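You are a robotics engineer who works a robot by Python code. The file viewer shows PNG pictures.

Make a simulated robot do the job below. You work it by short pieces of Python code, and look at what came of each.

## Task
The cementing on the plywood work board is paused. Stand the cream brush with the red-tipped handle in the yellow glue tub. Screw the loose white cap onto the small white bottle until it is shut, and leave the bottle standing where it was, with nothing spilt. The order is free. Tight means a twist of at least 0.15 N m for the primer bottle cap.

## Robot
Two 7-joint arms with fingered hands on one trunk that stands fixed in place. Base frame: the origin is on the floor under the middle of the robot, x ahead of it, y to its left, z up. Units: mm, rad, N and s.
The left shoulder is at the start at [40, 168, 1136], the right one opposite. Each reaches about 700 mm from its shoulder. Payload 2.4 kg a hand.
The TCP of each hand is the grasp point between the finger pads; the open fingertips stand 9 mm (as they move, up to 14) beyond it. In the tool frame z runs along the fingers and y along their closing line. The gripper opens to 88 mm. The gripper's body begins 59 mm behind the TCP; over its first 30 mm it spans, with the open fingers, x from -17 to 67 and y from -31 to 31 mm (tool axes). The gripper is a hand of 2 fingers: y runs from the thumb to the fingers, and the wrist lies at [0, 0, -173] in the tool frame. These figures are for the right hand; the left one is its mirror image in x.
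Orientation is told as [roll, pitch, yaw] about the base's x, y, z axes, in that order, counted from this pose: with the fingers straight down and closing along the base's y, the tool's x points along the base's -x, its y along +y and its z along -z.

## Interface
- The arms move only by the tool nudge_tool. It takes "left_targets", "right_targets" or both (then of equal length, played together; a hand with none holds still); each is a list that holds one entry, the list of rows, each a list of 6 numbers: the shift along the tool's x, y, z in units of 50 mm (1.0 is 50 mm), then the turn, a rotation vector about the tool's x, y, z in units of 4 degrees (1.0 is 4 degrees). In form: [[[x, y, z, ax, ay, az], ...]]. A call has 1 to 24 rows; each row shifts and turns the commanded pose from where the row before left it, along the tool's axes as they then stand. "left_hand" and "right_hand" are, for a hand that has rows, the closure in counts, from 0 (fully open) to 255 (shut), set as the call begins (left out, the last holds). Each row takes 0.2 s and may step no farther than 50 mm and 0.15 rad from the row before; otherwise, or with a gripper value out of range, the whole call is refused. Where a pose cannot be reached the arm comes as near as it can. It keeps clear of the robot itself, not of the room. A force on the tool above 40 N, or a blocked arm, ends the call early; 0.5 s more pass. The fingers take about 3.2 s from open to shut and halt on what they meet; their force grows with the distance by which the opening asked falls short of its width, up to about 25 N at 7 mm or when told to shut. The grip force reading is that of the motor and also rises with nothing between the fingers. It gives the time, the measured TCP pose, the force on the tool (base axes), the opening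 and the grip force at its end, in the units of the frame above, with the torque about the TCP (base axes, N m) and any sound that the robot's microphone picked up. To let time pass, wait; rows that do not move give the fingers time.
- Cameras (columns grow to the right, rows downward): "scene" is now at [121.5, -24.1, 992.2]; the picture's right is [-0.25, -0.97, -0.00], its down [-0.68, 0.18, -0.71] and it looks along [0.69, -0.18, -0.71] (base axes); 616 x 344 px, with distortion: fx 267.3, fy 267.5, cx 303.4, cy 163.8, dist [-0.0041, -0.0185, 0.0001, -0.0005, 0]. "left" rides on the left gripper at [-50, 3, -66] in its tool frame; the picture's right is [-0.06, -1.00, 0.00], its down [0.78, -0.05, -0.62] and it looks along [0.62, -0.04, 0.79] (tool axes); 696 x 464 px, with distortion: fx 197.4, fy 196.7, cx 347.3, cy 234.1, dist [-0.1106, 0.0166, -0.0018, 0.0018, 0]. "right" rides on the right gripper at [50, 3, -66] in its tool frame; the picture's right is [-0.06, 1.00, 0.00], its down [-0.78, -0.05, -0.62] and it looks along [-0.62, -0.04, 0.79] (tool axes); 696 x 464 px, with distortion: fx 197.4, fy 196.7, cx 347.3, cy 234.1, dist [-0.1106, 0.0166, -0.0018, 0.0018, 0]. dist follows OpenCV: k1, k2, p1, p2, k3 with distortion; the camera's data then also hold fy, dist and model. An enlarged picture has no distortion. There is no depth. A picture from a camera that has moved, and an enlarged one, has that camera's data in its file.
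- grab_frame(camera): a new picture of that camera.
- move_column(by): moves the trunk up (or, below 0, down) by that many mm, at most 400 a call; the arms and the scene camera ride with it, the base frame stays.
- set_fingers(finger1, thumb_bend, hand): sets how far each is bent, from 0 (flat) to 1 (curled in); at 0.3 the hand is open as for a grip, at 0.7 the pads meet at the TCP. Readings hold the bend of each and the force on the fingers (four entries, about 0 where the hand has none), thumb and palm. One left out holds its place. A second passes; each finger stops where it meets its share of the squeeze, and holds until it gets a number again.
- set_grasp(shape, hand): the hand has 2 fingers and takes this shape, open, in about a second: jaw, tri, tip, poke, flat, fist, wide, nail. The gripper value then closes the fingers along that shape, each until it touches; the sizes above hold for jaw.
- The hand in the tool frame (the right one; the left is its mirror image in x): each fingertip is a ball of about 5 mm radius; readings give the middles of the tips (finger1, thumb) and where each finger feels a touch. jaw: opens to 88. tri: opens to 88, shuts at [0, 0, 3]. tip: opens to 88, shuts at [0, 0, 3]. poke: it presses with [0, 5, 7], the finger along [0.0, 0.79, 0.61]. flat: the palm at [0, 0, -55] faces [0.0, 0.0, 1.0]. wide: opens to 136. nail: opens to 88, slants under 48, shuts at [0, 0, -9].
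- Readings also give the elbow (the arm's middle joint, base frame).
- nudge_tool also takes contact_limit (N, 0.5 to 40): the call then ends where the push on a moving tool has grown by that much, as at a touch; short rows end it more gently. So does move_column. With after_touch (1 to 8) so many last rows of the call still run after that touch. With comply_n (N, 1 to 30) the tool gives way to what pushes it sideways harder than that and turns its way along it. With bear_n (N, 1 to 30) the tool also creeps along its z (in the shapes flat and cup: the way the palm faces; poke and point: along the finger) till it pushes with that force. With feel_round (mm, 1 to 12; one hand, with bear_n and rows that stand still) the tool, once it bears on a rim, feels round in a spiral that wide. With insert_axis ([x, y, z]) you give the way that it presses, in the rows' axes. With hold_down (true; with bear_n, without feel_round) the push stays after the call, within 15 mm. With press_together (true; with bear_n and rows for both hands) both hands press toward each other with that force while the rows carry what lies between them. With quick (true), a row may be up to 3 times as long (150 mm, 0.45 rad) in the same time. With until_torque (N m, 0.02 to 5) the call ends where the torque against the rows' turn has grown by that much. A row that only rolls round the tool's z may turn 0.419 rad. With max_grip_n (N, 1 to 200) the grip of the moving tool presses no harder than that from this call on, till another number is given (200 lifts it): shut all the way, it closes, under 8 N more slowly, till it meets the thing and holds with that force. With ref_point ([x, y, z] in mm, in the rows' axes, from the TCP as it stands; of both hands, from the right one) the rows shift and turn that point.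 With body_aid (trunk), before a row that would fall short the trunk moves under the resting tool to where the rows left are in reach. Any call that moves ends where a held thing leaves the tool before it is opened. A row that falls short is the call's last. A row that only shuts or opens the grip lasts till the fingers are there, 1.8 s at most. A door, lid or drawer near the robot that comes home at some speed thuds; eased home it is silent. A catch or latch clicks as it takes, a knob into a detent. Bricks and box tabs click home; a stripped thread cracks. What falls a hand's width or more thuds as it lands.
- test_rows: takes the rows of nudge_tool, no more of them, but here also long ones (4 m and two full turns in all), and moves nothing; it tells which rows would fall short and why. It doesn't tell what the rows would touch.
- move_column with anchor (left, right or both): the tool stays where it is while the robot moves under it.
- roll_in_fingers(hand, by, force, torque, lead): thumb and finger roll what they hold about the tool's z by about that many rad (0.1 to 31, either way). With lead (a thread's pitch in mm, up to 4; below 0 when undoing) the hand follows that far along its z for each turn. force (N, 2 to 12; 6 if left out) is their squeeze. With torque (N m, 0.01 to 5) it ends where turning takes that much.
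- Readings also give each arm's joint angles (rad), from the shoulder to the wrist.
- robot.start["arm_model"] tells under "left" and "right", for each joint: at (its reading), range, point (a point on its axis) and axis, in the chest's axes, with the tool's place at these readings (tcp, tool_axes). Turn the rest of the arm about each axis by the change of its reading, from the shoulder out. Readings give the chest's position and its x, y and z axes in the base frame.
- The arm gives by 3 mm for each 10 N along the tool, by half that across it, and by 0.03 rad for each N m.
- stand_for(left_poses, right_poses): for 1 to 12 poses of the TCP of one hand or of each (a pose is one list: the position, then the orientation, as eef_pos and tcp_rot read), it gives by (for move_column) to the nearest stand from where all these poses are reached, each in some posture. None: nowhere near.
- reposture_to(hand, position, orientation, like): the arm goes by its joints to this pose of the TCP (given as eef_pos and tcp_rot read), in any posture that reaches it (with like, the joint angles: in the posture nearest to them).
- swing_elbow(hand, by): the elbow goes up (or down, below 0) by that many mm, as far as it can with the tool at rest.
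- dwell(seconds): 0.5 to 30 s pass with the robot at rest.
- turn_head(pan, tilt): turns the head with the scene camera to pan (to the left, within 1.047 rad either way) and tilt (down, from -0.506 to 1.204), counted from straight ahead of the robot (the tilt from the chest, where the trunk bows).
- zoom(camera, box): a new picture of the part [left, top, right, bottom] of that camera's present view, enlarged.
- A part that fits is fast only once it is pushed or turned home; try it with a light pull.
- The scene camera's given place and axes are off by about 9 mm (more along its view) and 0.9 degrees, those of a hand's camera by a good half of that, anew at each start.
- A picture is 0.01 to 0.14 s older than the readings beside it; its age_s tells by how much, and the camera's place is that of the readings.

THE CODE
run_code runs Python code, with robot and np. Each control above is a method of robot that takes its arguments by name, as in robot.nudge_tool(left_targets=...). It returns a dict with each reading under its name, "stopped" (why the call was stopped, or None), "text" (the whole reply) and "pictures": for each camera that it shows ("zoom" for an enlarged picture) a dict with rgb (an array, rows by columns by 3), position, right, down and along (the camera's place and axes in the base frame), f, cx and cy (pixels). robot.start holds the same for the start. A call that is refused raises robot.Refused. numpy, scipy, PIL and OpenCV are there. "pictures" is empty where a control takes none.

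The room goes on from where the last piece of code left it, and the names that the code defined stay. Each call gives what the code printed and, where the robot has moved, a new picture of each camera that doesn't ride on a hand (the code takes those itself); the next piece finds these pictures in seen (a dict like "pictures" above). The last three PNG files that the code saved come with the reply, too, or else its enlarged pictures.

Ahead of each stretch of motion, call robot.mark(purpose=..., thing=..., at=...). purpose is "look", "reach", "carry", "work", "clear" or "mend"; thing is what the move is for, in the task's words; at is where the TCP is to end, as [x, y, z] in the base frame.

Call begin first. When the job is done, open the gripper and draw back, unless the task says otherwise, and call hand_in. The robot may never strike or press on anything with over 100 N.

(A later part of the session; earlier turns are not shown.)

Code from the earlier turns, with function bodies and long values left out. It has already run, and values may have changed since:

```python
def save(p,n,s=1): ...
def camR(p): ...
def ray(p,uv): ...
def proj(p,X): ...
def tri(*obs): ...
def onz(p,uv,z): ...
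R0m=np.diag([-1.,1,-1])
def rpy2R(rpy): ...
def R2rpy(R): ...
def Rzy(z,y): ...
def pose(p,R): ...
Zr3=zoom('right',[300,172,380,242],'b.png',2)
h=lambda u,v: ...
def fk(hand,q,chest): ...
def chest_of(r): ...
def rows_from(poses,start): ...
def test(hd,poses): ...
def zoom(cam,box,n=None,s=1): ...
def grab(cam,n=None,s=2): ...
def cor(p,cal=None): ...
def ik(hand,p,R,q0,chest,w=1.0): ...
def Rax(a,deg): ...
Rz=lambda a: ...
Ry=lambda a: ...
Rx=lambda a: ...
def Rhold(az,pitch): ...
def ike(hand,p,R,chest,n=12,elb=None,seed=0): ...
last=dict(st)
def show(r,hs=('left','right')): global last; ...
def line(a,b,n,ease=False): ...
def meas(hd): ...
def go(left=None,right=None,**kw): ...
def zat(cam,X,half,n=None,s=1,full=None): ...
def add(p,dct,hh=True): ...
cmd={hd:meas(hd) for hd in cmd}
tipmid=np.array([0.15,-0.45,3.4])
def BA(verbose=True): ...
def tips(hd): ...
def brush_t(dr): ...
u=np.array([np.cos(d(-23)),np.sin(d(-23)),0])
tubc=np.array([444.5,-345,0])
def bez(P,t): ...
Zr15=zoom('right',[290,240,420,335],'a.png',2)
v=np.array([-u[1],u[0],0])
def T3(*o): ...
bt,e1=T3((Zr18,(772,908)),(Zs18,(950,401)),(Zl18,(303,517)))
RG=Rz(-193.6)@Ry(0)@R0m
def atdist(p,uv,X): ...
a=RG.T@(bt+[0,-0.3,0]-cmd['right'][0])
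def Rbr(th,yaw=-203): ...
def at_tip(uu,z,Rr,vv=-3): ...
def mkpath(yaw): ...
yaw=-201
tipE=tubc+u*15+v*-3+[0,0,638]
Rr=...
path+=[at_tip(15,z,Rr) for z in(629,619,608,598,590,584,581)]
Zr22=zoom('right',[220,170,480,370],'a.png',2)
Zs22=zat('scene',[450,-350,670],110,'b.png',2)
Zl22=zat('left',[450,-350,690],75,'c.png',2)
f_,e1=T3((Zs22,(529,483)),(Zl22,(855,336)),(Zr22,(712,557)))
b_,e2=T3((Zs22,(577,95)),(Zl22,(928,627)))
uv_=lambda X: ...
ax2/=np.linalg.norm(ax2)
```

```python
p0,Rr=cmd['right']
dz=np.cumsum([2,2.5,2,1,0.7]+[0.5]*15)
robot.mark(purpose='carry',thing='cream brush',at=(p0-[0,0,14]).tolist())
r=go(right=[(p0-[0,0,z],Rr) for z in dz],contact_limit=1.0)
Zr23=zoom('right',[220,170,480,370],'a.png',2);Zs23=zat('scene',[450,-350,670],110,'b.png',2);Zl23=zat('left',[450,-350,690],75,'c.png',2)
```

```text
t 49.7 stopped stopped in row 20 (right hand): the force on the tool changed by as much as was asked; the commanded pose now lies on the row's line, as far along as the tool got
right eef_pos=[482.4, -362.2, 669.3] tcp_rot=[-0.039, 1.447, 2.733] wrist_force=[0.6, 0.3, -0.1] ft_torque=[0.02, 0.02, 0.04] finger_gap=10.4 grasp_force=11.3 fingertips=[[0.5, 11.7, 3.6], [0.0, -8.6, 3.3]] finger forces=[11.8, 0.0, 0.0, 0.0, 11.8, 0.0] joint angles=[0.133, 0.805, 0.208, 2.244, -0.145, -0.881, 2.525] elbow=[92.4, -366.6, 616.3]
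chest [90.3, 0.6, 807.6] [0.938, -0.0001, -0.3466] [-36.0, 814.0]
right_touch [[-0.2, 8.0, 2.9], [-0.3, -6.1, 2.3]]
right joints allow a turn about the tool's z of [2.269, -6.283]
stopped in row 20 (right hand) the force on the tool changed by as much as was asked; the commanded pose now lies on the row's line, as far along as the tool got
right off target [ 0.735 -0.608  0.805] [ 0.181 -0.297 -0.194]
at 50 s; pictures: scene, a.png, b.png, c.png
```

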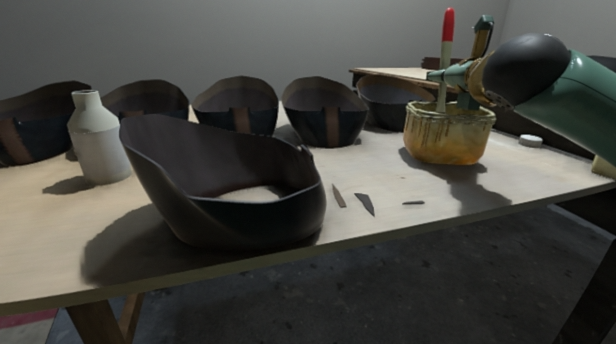

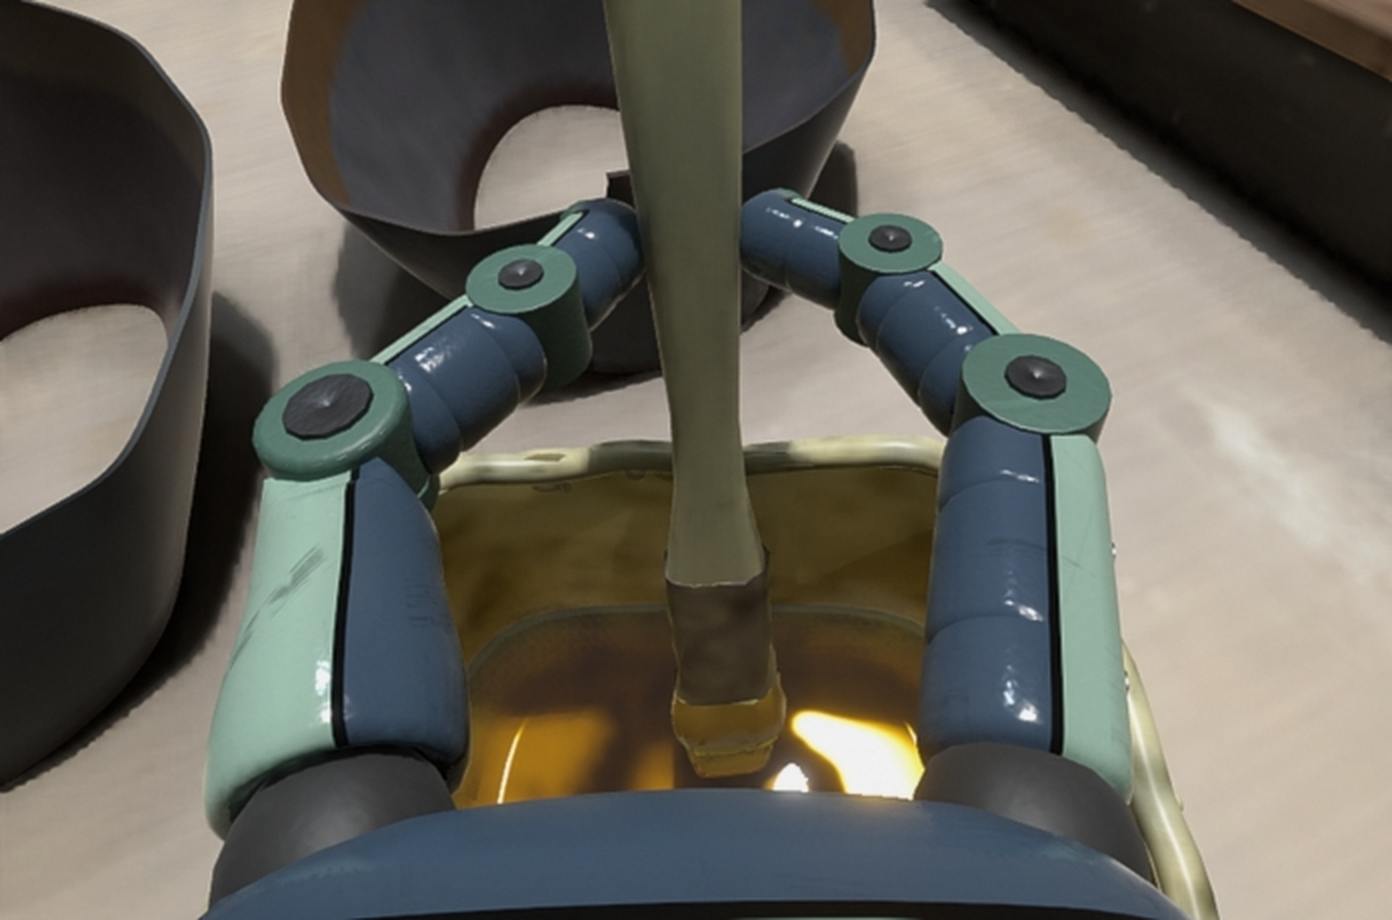

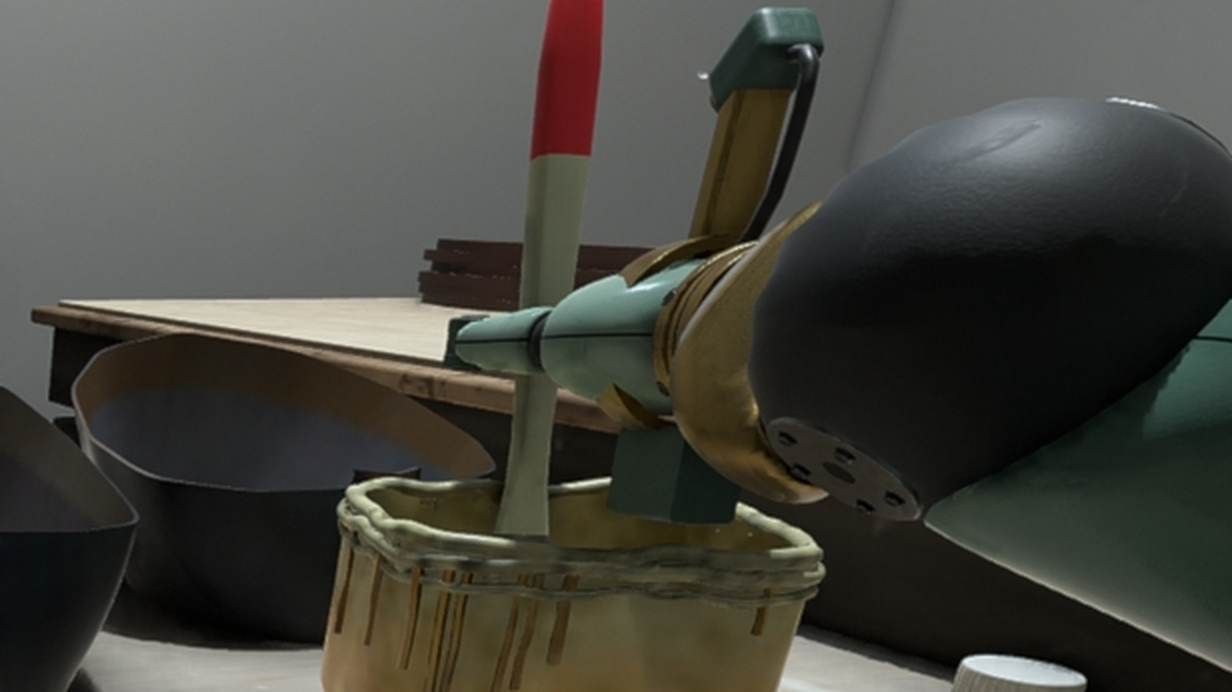

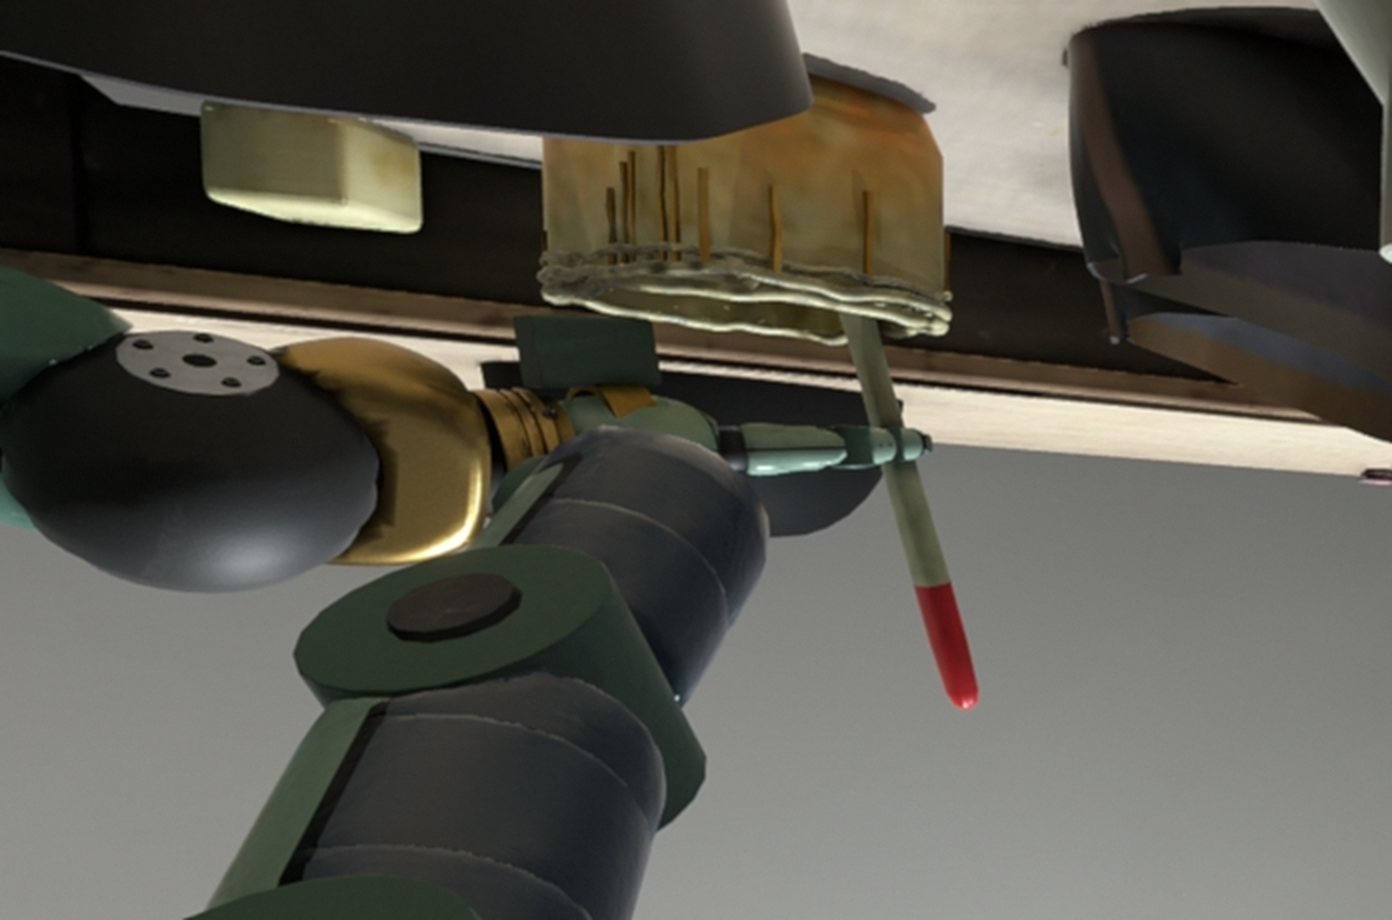

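```python
cmd['right']=(p0-[0,0,15.2],Rr)
f_,e1=T3((Zs23,(522,534)),(Zr23,(716,564)))
b_,e2=T3((Zs23,(560,156)),(Zl23,(933,585)))
n_,e3=T3((Zs23,(528,482)),(Zl23,(865,338)))
for q_,s_ in((f_,57.7),):
    ax2=(b_-f_);print(uv_(f_),e1,uv_(b_),e2,uv_(n_),e3,np.linalg.norm(ax2));ax2/=np.linalg.norm(ax2)
ax2=(b_-n_);ax2/=np.linalg.norm(ax2)
print(np.degrees(np.arctan2(ax2[2],ax2@u)),np.degrees(np.arctan2(ax2@v,ax2[2])),'tip',uv_(b_-ax2*163))
for uv in[(655,472),(770,472)]: print(uv_(onz(cor(Zr23),h(*uv),628.5)))
print(uv_(T3((Zr23,(541,457)),(Zr15,(524,135)),(Zr3,(712,815)))[0]))
```

```text
[ 30.287  -2.619 619.95 ] [0.401 0.401] [ 59.215  -2.013 721.713] [0.724 0.724] [ 36.689  -3.275 634.662] [0.674 0.674] 105.79668046134012
75.49228685614314 0.8306140199975636 tip [ 18.386  -4.3   563.926]
[ 40.424   5.634 628.5  ]
[ 40.016 -11.364 628.5  ]
[ 41.042  21.938 632.31 ]
at 50 s; pictures: none, as the robot has not moved
```

```python
robot.mark(purpose='clear',thing='cream brush',at=cmd['right'][0].tolist())
r=go(right=[cmd['right']]*4,right_hand=125)
Zr24=zoom('right',[220,170,480,370],'a.png',2);Zs24=zat('scene',[450,-350,670],110,'b.png',2);Zl24=zat('left',[450,-350,690],75,'c.png',2)
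```

```text
t 51.5 stopped None
right eef_pos=[482.4, -362.2, 669.4] tcp_rot=[-0.039, 1.449, 2.733] wrist_force=[0.3, -0.4, -0.9] ft_torque=[-0.03, -0.02, 0.02] finger_gap=45.1 grasp_force=0.1 fingertips=[[0.0, 27.7, 3.9], [0.5, -28.1, 3.4]] finger forces=[0.0, 0.1, 0.1, 0.0, 0.1, 0.0] joint angles=[0.133, 0.805, 0.208, 2.246, -0.145, -0.881, 2.525] elbow=[92.4, -366.6, 616.3]
chest [90.3, 0.6, 807.6] [0.938, -0.0001, -0.3466] [-36.0, 814.0]
left_mean force [0.12, 0.05, -0.03]
right_mean force [-0.07, 0.0, 0.07]
right joints allow a turn about the tool's z of [2.269, -6.283]
right off target [ 0.735 -0.608  0.405] [ 0.136 -0.403 -0.193]
at 52 s; pictures: scene, a.png, b.png, c.png
```

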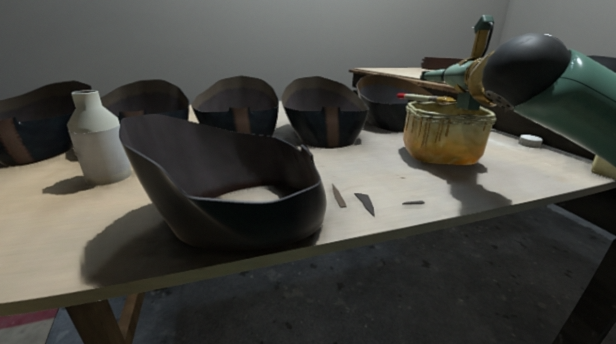

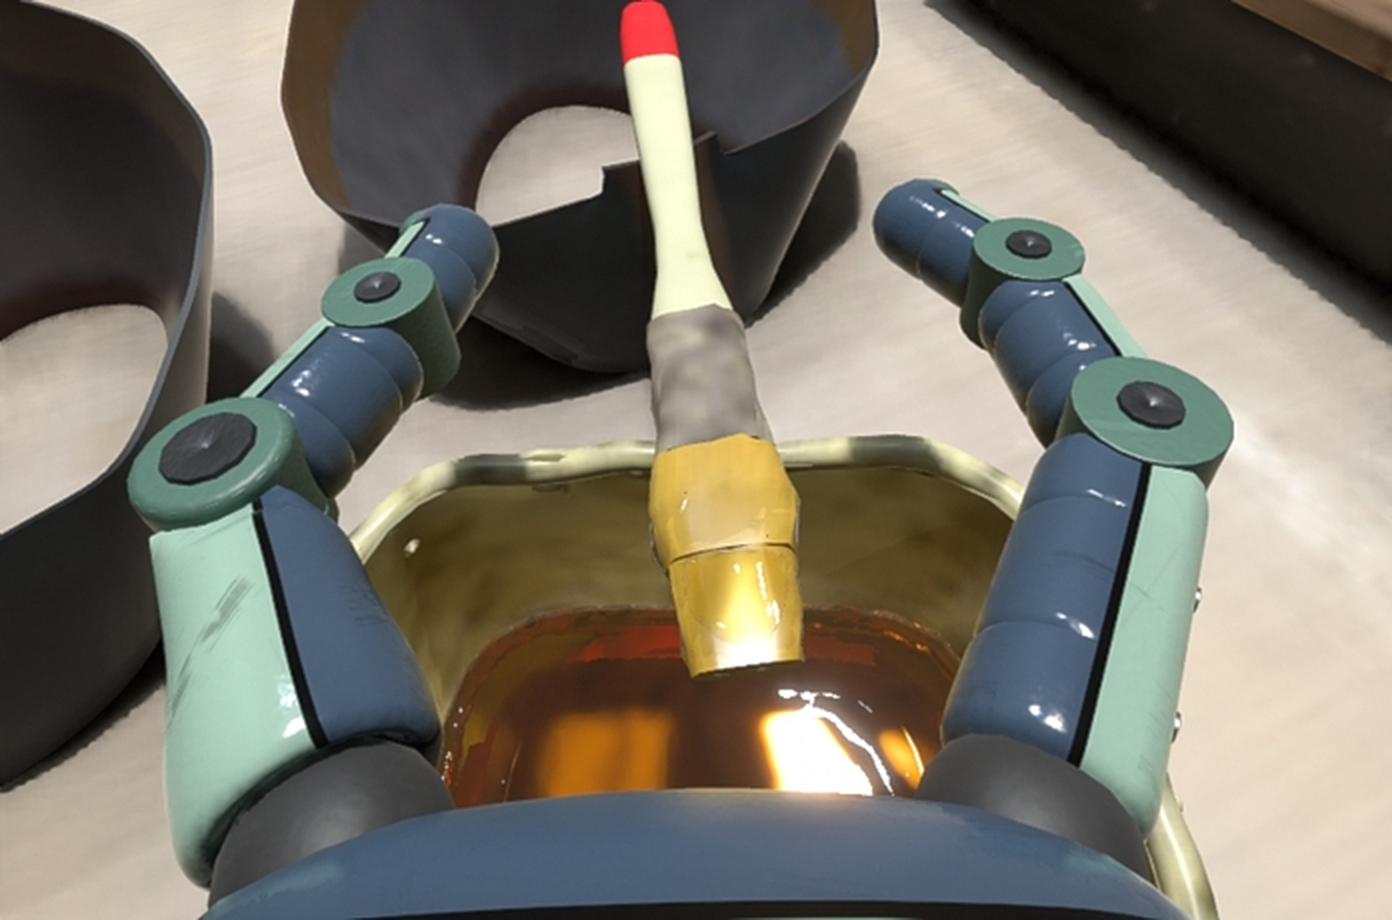

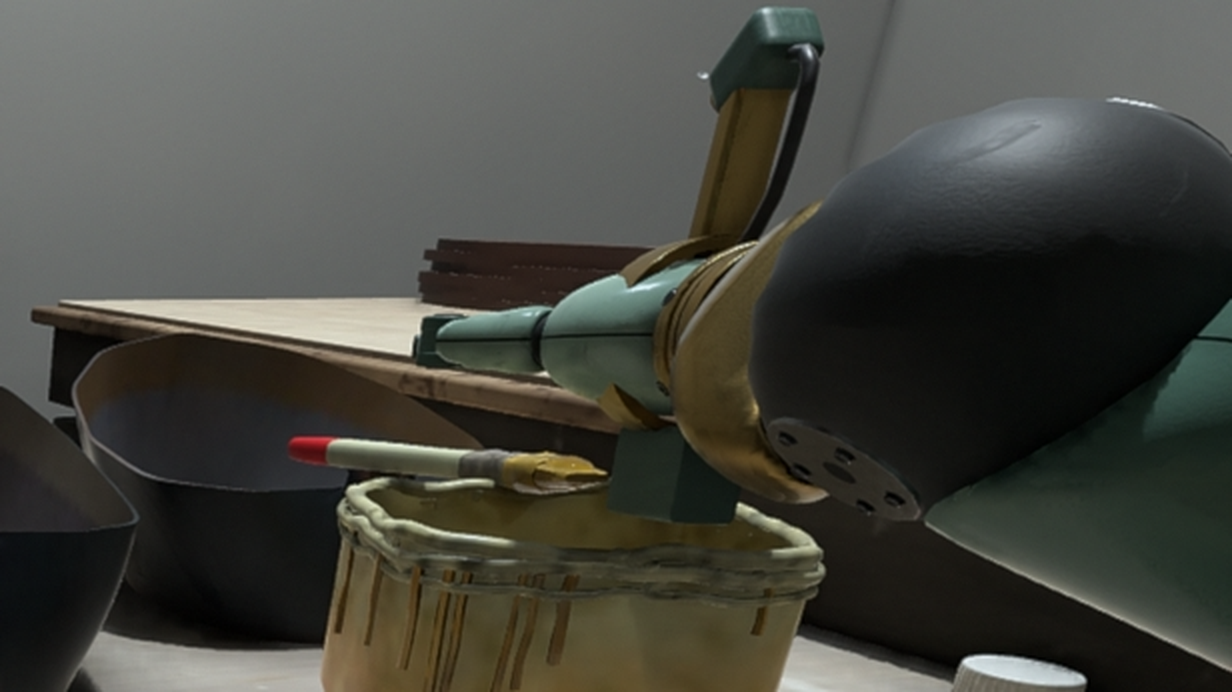

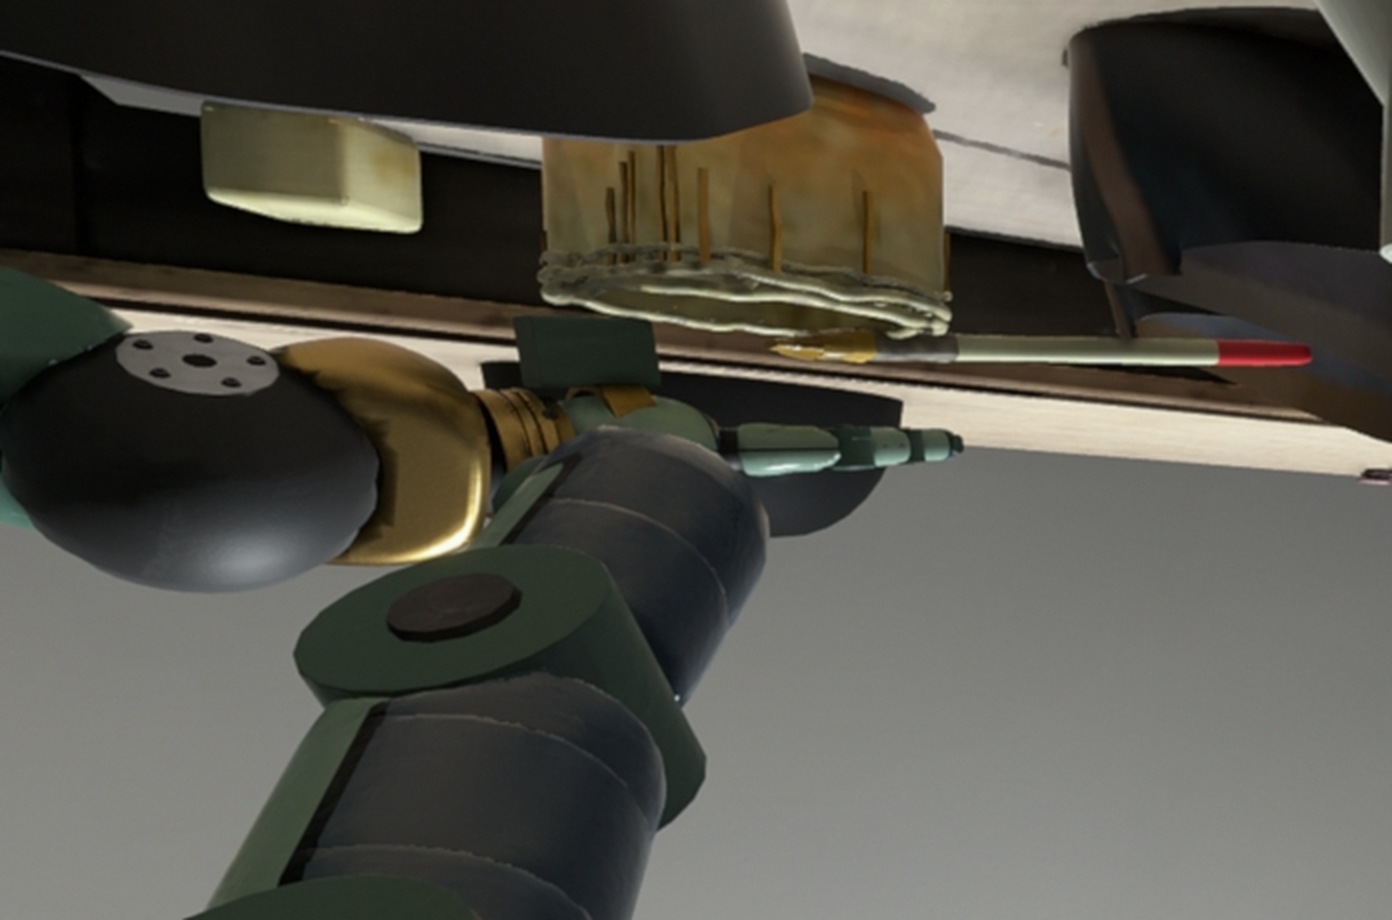

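```python
Zr25=zoom('right',[250,110,450,340],'a.png',2);Zs25=zat('scene',[540,-390,630],55,'b.png',2);Zl25=zat('left',[560,-390,620],58,'c.png',2)
for z in(578,581,584):print(z,uv_(onz(cor(Zr15),h(700,683),z)))
```

```text
578 [-42.872   1.841 578.   ]
581 [-42.4     1.756 581.   ]
584 [-41.927   1.671 584.   ]
at 52 s; pictures: a.png, b.png, c.png
```

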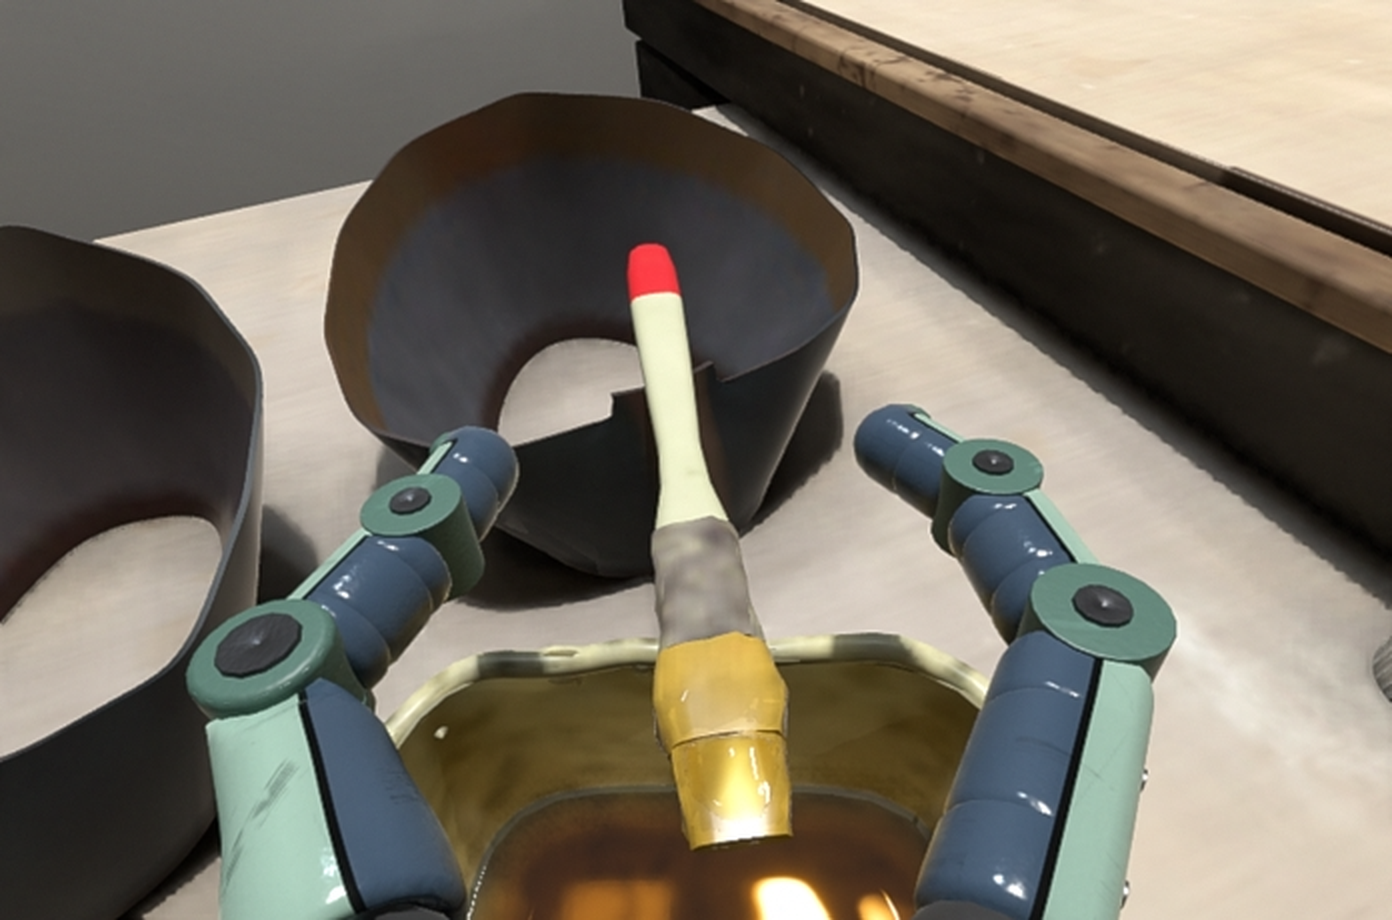

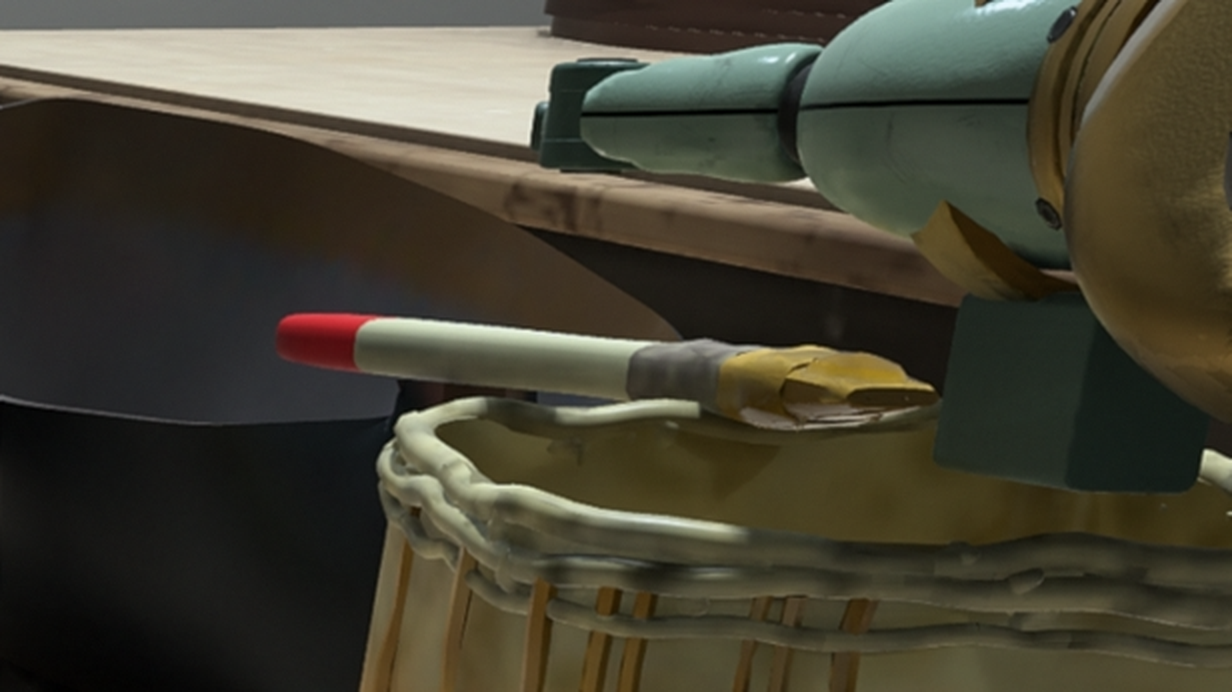

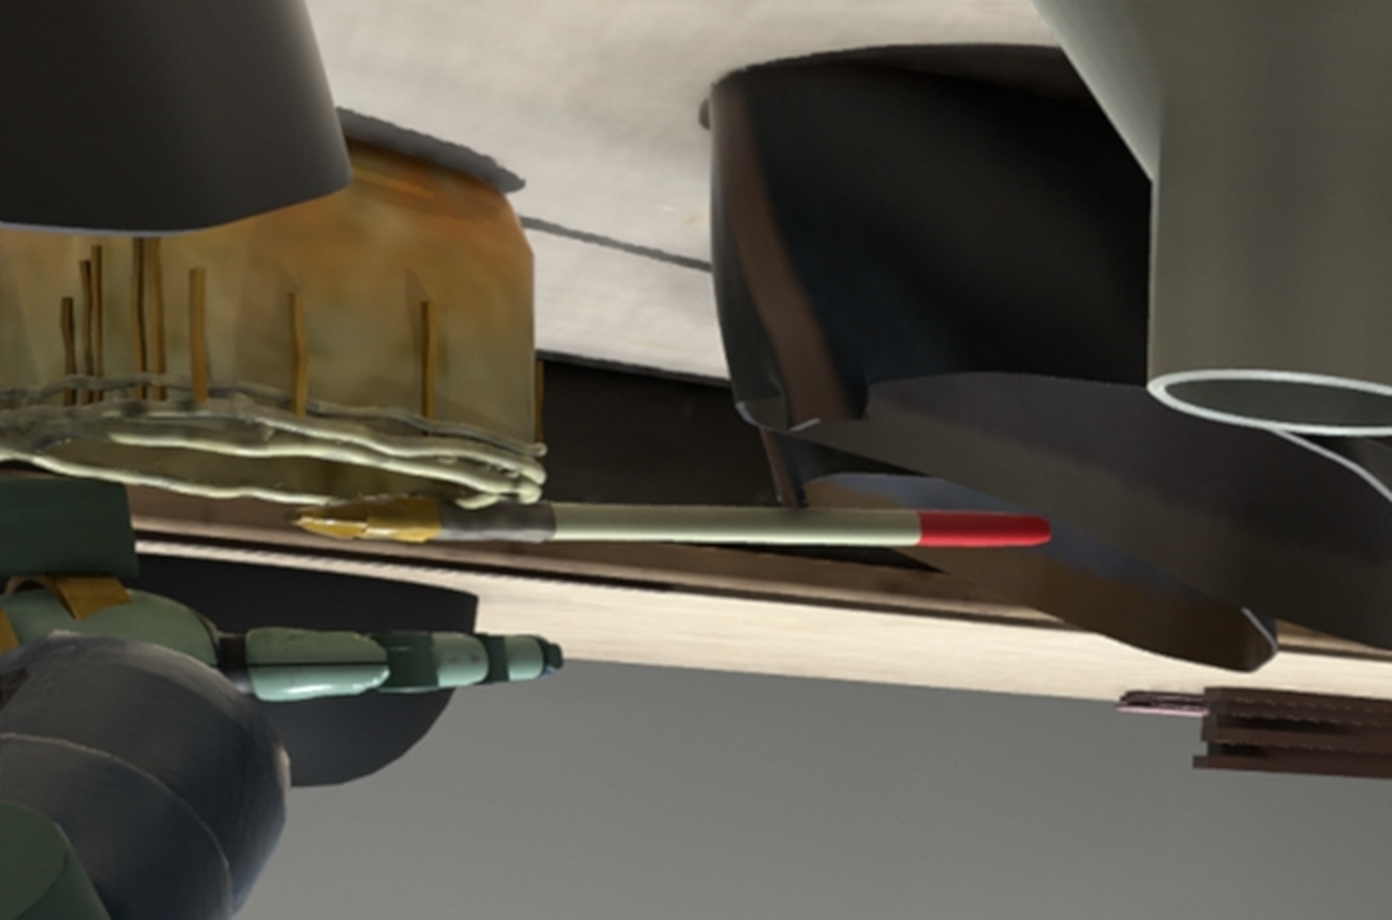

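```python
bt,e1=T3((Zr25,(742,843)),(Zs25,(893,398)),(Zl25,(303,521)))
bb,e3=T3((Zr25,(656,301)),(Zs25,(389,346)),(Zl25,(912,528)))
be,e4=T3((Zr25,(648,251)),(Zs25,(294,338)),(Zl25,(1047,530)))
ax=(be-bt);print(bt,e1,bb,e3,be,e4,np.linalg.norm(ax));ax/=np.linalg.norm(ax);print(ax,np.degrees(np.arctan2(ax[1],ax[0])))
import math
def rod(th0,mu,Lg=110,D=82,H=66,w0=0,T=1.6,gap=0.):
    th=math.radians(th0);xt=-H/math.tan(th)-gap
    x=xt+Lg*math.cos(th);z=Lg*math.sin(th)-H;w=w0;vx=-w*Lg*math.sin(th);vz=w*Lg*math.cos(th);I=3650.;g=9810;dt=1e-4;k=5e5;c=500;hit=0
    def fr(N,vt): return -mu*N*max(-1,min(1,vt/1.0))
    for i in range(int(T/dt)):
        cs,sn=math.cos(th),math.sin(th);Fx=0;Fz=-g;M=0
        rx,rz=-Lg*cs,-Lg*sn;px,pz=x+rx,z+rz;ux,uz=vx-w*rz,vz+w*rx;fx=fz=0
        if pz<-H: N=max(0,k*(-H-pz)-c*uz);fz+=N;fx+=fr(N,ux)
        if px<-D and pz<0: N=max(0,k*(-D-px)-c*ux);fx+=N;fz+=fr(N,uz);hit=1
        Fx+=fx;Fz+=fz;M+=rx*fz-rz*fx
        pen=x*sn-z*cs
        if pen>0:
            rx,rz=-x,-z;ux,uz=vx-w*rz,vz+w*rx
            N=max(0,k*pen-c*(-ux*sn+uz*cs));f=fr(N,ux*cs+uz*sn)
            fx=-N*sn+f*cs;fz=N*cs+f*sn;Fx+=fx;Fz+=fz;M+=rx*fz-rz*fx
        vx+=Fx*dt;vz+=Fz*dt;w+=M/I*dt;x+=vx*dt;z+=vz*dt;th+=w*dt
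        if th<-0.12: return 'OUT t=%.2f s=%.0f v=%.0f wall=%d'%(i*dt,Lg-(x*cs+z*sn),vx*cs+vz*sn,hit)
    return 'in th=%.0f wall=%d'%(math.degrees(th),hit)
for Lg in(95,110,120):
  for mu in(.05,.1,.2,.3,.4):
    print(Lg,mu,'| 76.5:',rod(76.5,mu,Lg),'| 85:',rod(85,mu,Lg,gap=1.5),'| wedge:',rod(40,mu,Lg,T=.6,w0=-.5))
```

```text
[ 449.906 -355.156  641.008] [1.203 1.019 1.989] [ 606.156 -398.623  621.422] [0.084 0.94  1.018] [ 651.037 -411.013  615.275] [0.84  0.771 1.598] 210.32339462376166
[ 0.956 -0.266 -0.122] -15.520826467276958
95 0.05 | 76.5: in th=39 wall=1 | 85: in th=39 wall=1 | wedge: in th=39 wall=1
95 0.1 | 76.5: in th=39 wall=1 | 85: in th=39 wall=1 | wedge: in th=39 wall=1
95 0.2 | 76.5: in th=39 wall=1 | 85: in th=39 wall=1 | wedge: in th=39 wall=1
95 0.3 | 76.5: in th=39 wall=1 | 85: in th=82 wall=0 | wedge: in th=39 wall=1
95 0.4 | 76.5: in th=75 wall=0 | 85: in th=82 wall=0 | wedge: in th=39 wall=1
110 0.05 | 76.5: in th=39 wall=1 | 85: in th=39 wall=1 | wedge: in th=39 wall=1
110 0.1 | 76.5: in th=39 wall=1 | 85: in th=39 wall=1 | wedge: in th=39 wall=1
110 0.2 | 76.5: in th=39 wall=1 | 85: in th=39 wall=1 | wedge: in th=39 wall=1
110 0.3 | 76.5: in th=39 wall=1 | 85: in th=39 wall=1 | wedge: in th=39 wall=1
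110 0.4 | 76.5: in th=39 wall=1 | 85: in th=82 wall=0 | wedge: in th=39 wall=1
120 0.05 | 76.5: in th=39 wall=1 | 85: in th=39 wall=1 | wedge: in th=39 wall=1
120 0.1 | 76.5: in th=39 wall=1 | 85: OUT t=0.60 s=81 v=82 wall=1 | wedge: in th=39 wall=1
120 0.2 | 76.5: in th=39 wall=1 | 85: in th=39 wall=1 | wedge: in th=39 wall=1
120 0.3 | 76.5: in th=39 wall=1 | 85: in th=39 wall=1 | wedge: in th=39 wall=1
120 0.4 | 76.5: in th=39 wall=1 | 85: in th=81 wall=0 | wedge: in th=39 wall=1
at 52 s; pictures: none, as the robot has not moved
```

```python
def rod(th0,mu,mur,Lg=110,D=82,H=66,w0=0,T=1.2,B=0.):
    th=math.radians(th0);xt=-H/math.tan(th)
    x=xt+Lg*math.cos(th);z=Lg*math.sin(th)-H;w=w0;vx=-w*z;vz=w*x;I=3650.;g=9810;dt=2e-4;k=2e5;c=300;hit=0
    def fr(N,vt,m): return -m*N*max(-1,min(1,vt/2.0))
    for i in range(int(T/dt)):
        cs,sn=math.cos(th),math.sin(th);Fx=0;Fz=-g;M=0
        rx,rz=-Lg*cs,-Lg*sn;px,pz=x+rx,z+rz;ux,uz=vx-w*rz,vz+w*rx;fx=fz=0
        if pz<-H: N=max(0,k*(-H-pz)-c*uz);fz+=N;fx+=fr(N,ux,mu)
        if px<-D and pz<0: N=max(0,k*(-D-px)-c*ux);fx+=N;fz+=fr(N,uz,mu);hit=1
        Fx+=fx;Fz+=fz;M+=rx*fz-rz*fx
        if pz<-H+17:
            l=(-H+17-pz)/sn;b=B*g*l/17.5;Fz+=b;M+=-(Lg-l/2)*cs*b
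        pen=x*sn-z*cs
        if pen>0:
            rx,rz=-x,-z;ux,uz=vx-w*rz,vz+w*rx
            N=max(0,k*pen-c*(-ux*sn+uz*cs));f=fr(N,ux*cs+uz*sn,mur)
            fx=-N*sn+f*cs;fz=N*cs+f*sn;Fx+=fx;Fz+=fz;M+=rx*fz-rz*fx
        vx+=Fx*dt;vz+=Fz*dt;w+=M/I*dt;x+=vx*dt;z+=vz*dt;th+=w*dt
        if th<-0.12: return 'OUT t=%.2f s=%.0f v=%.0f w%d'%(i*dt,Lg-(x*cs+z*sn),vx*cs+vz*sn,hit)
    return 'in %.0f'%(math.degrees(th))
for Lg in(105,120):
 for B in(0,.25,.5):
  for mu in(.2,.4,.6,1.):
   for w0 in(0,-3):
    s_=rod(75.5,mu,mu,Lg,B=B,w0=w0)
    if 'OUT' in s_:
        print(Lg,B,mu,w0,s_,'| wedge',[rod(math.degrees(math.atan2(66,D-2)),mu,mu,Lg,D=D,B=B,w0=w0*.5,T=.8) for D in(82,93,105)])
```

```text
105 0.5 0.2 -3 OUT t=0.29 s=82 v=9 w1 | wedge ['in 34', 'in 30', 'in 27']
105 0.5 1.0 0 OUT t=0.47 s=81 v=0 w1 | wedge ['in 37', 'in 34', 'in 30']
105 0.5 1.0 -3 OUT t=0.31 s=81 v=0 w1 | wedge ['in 37', 'in 34', 'in 30']
120 0.25 0.2 -3 OUT t=0.28 s=79 v=109 w1 | wedge ['in 38', 'in 34', 'in 30']
120 0.5 0.2 -3 OUT t=0.21 s=63 v=364 w1 | wedge ['in 33', 'in 28', 'in 26']
120 0.5 0.4 -3 OUT t=0.30 s=82 v=1 w1 | wedge ['in 37', 'in 33', 'in 29']
120 0.5 1.0 -3 OUT t=0.40 s=82 v=0 w1 | wedge ['in 37', 'in 34', 'in 30']
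at 52 s; pictures: none, as the robot has not moved
```

```python
for Lg in(105,118):
 for B in(.75,1.2,2):
  for mu in(.1,.25,.5):
    s_=rod(75.5,mu,mu,Lg,B=B)
    print(Lg,B,mu,s_,'| wedge',[rod(math.degrees(math.atan2(66,D-2)),mu,mu,Lg,D=D,B=B,w0=-.5,T=1.) for D in(82,93,105)])
for al in(14,18,22):
    RG=Rz(-195.5)@Ry(al)@R0m;g=bt+ax*146
    pth=line(cmd['right'],(g+[-10,0,40],RG),8)+[(g-RG@tipmid,RG)]
    print(al,g,test('right',pth))
```

```text
105 0.75 0.1 OUT t=0.33 s=79 v=101 w1 | wedge ['in 23', 'in 29', 'in 26']
105 0.75 0.25 in 32 | wedge ['in 32', 'in 29', 'in 27']
105 0.75 0.5 in 27 | wedge ['in 36', 'in 31', 'in 27']
105 1.2 0.1 in 32 | wedge ['OUT t=0.16 s=80 v=90 w1', 'OUT t=0.15 s=92 v=53 w1', 'OUT t=0.15 s=104 v=14 w1']
105 1.2 0.25 in 32 | wedge ['in 21', 'in 16', 'in 26']
105 1.2 0.5 in 32 | wedge ['in 31', 'in 28', 'in 25']
105 2 0.1 in 21 | wedge ['OUT t=0.13 s=69 v=269 w1', 'OUT t=0.12 s=79 v=283 w1', 'OUT t=0.10 s=93 v=266 w1']
105 2 0.25 in 31 | wedge ['OUT t=0.13 s=76 v=130 w1', 'OUT t=0.12 s=85 v=143 w1', 'OUT t=0.11 s=96 v=134 w1']
105 2 0.5 in 31 | wedge ['in 14', 'in 6', 'in 5']
118 0.75 0.1 OUT t=0.29 s=79 v=123 w1 | wedge ['OUT t=0.21 s=80 v=106 w1', 'OUT t=0.19 s=92 v=62 w1', 'OUT t=0.20 s=105 v=12 w1']
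118 0.75 0.25 in 22 | wedge ['in 30', 'in 26', 'in 23']
118 0.75 0.5 in 27 | wedge ['in 36', 'in 31', 'in 27']
118 1.2 0.1 OUT t=0.39 s=81 v=79 w1 | wedge ['OUT t=0.14 s=77 v=199 w1', 'OUT t=0.13 s=89 v=170 w1', 'OUT t=0.12 s=100 v=145 w1']
118 1.2 0.25 in 22 | wedge ['OUT t=0.19 s=81 v=44 w1', 'OUT t=0.16 s=93 v=13 w1', 'OUT t=0.16 s=105 v=1 w1']
118 1.2 0.5 in 24 | wedge ['in 31', 'in 27', 'in 23']
118 2 0.1 OUT t=0.39 s=81 v=78 w1 | wedge ['OUT t=0.13 s=65 v=350 w1', 'OUT t=0.12 s=76 v=363 w1', 'OUT t=0.10 s=88 v=362 w1']
118 2 0.25 OUT t=0.32 s=81 v=29 w1 | wedge ['OUT t=0.13 s=71 v=242 w1', 'OUT t=0.12 s=80 v=254 w1', 'OUT t=0.11 s=92 v=249 w1']
118 2 0.5 in 15 | wedge ['OUT t=0.15 s=81 v=28 w1', 'OUT t=0.12 s=92 v=1 w1', 'OUT t=0.11 s=103 v=0 w1']
14 [ 589.525 -393.93   623.145] every row is in reach
right fingertips at the last pose, as now bent (base frame): [[585.0, -422.0, 624.0], [600.0, -368.0, 624.0]]
18 [ 589.525 -393.93   623.145] every row is in reach
right fingertips at the last pose, as now bent (base frame): [[585.0, -422.0, 624.0], [600.0, -368.0, 624.0]]
22 [ 589.525 -393.93   623.145] every row is in reach
right fingertips at the last pose, as now bent (base frame): [[585.0, -422.0, 624.0], [600.0, -368.0, 624.0]]
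at 52 s; pictures: scene
```

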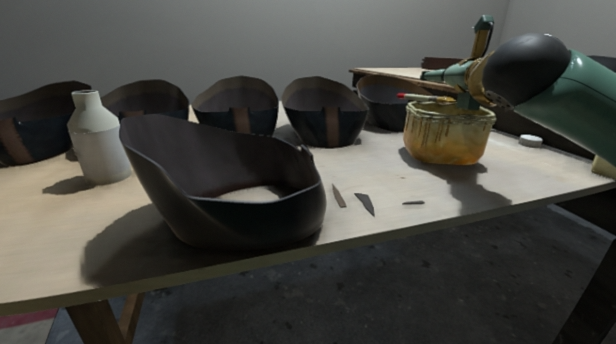

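```python
al=18;RG=Rz(-195.5)@Ry(al)@R0m;g=bt+ax*146
off=np.array([1.8,-0.7,0.8])
pgB=g-RG@np.array([0.1,0,3.6])
p0,Ra=cmd['right'];pre=pgB-RG[:,2]*18-off
path=line(cmd['right'],(pre,RG),13,True)
path=[(bez([p0,p0+[20,-5,30],pre+[-20,5,45],pre],t),Rr) for t,(_,Rr) in zip(np.linspace(0,1,14)[1:],path)]
robot.mark(purpose='mend',thing='cream brush',at=pgB.tolist())
r=go(right=path,right_hand=175)
print(tips('right'))
Zr20=zoom('right',[220,90,480,300],'a.png',2);Zs20=zat('scene',[570,-390,635],55,'b.png',2);Zl20=zat('left',[560,-390,630],58,'c.png',2)
```

```text
t 55.2 stopped None
right eef_pos=[583.4, -392.6, 644.1] tcp_rot=[-0.001, 0.317, 2.871] wrist_force=[0.3, -0.1, -0.2] ft_torque=[-0.01, 0.02, 0.0] finger_gap=28.1 grasp_force=0.2 fingertips=[[0.5, 19.0, 2.7], [0.8, -18.5, 3.4]] finger forces=[0.1, 0.0, 0.0, 0.0, 0.0, 0.1] joint angles=[1.422, 0.78, -0.471, 1.103, 0.798, -1.679, 1.791] elbow=[294.4, -348.8, 723.5]
chest [89.9, 1.0, 806.2] [0.9375, -0.0001, -0.348] [-36.0, 814.0]
right joints allow a turn about the tool's z of [2.094, -4.887]
right off target [ 2.199 -1.179  1.243] [ 0.009 -0.171  0.014]
[[ 579.596 -411.26   641.672]
 [ 590.094 -375.255  641.136]]
at 55 s; pictures: scene, a.png, b.png, c.png
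```

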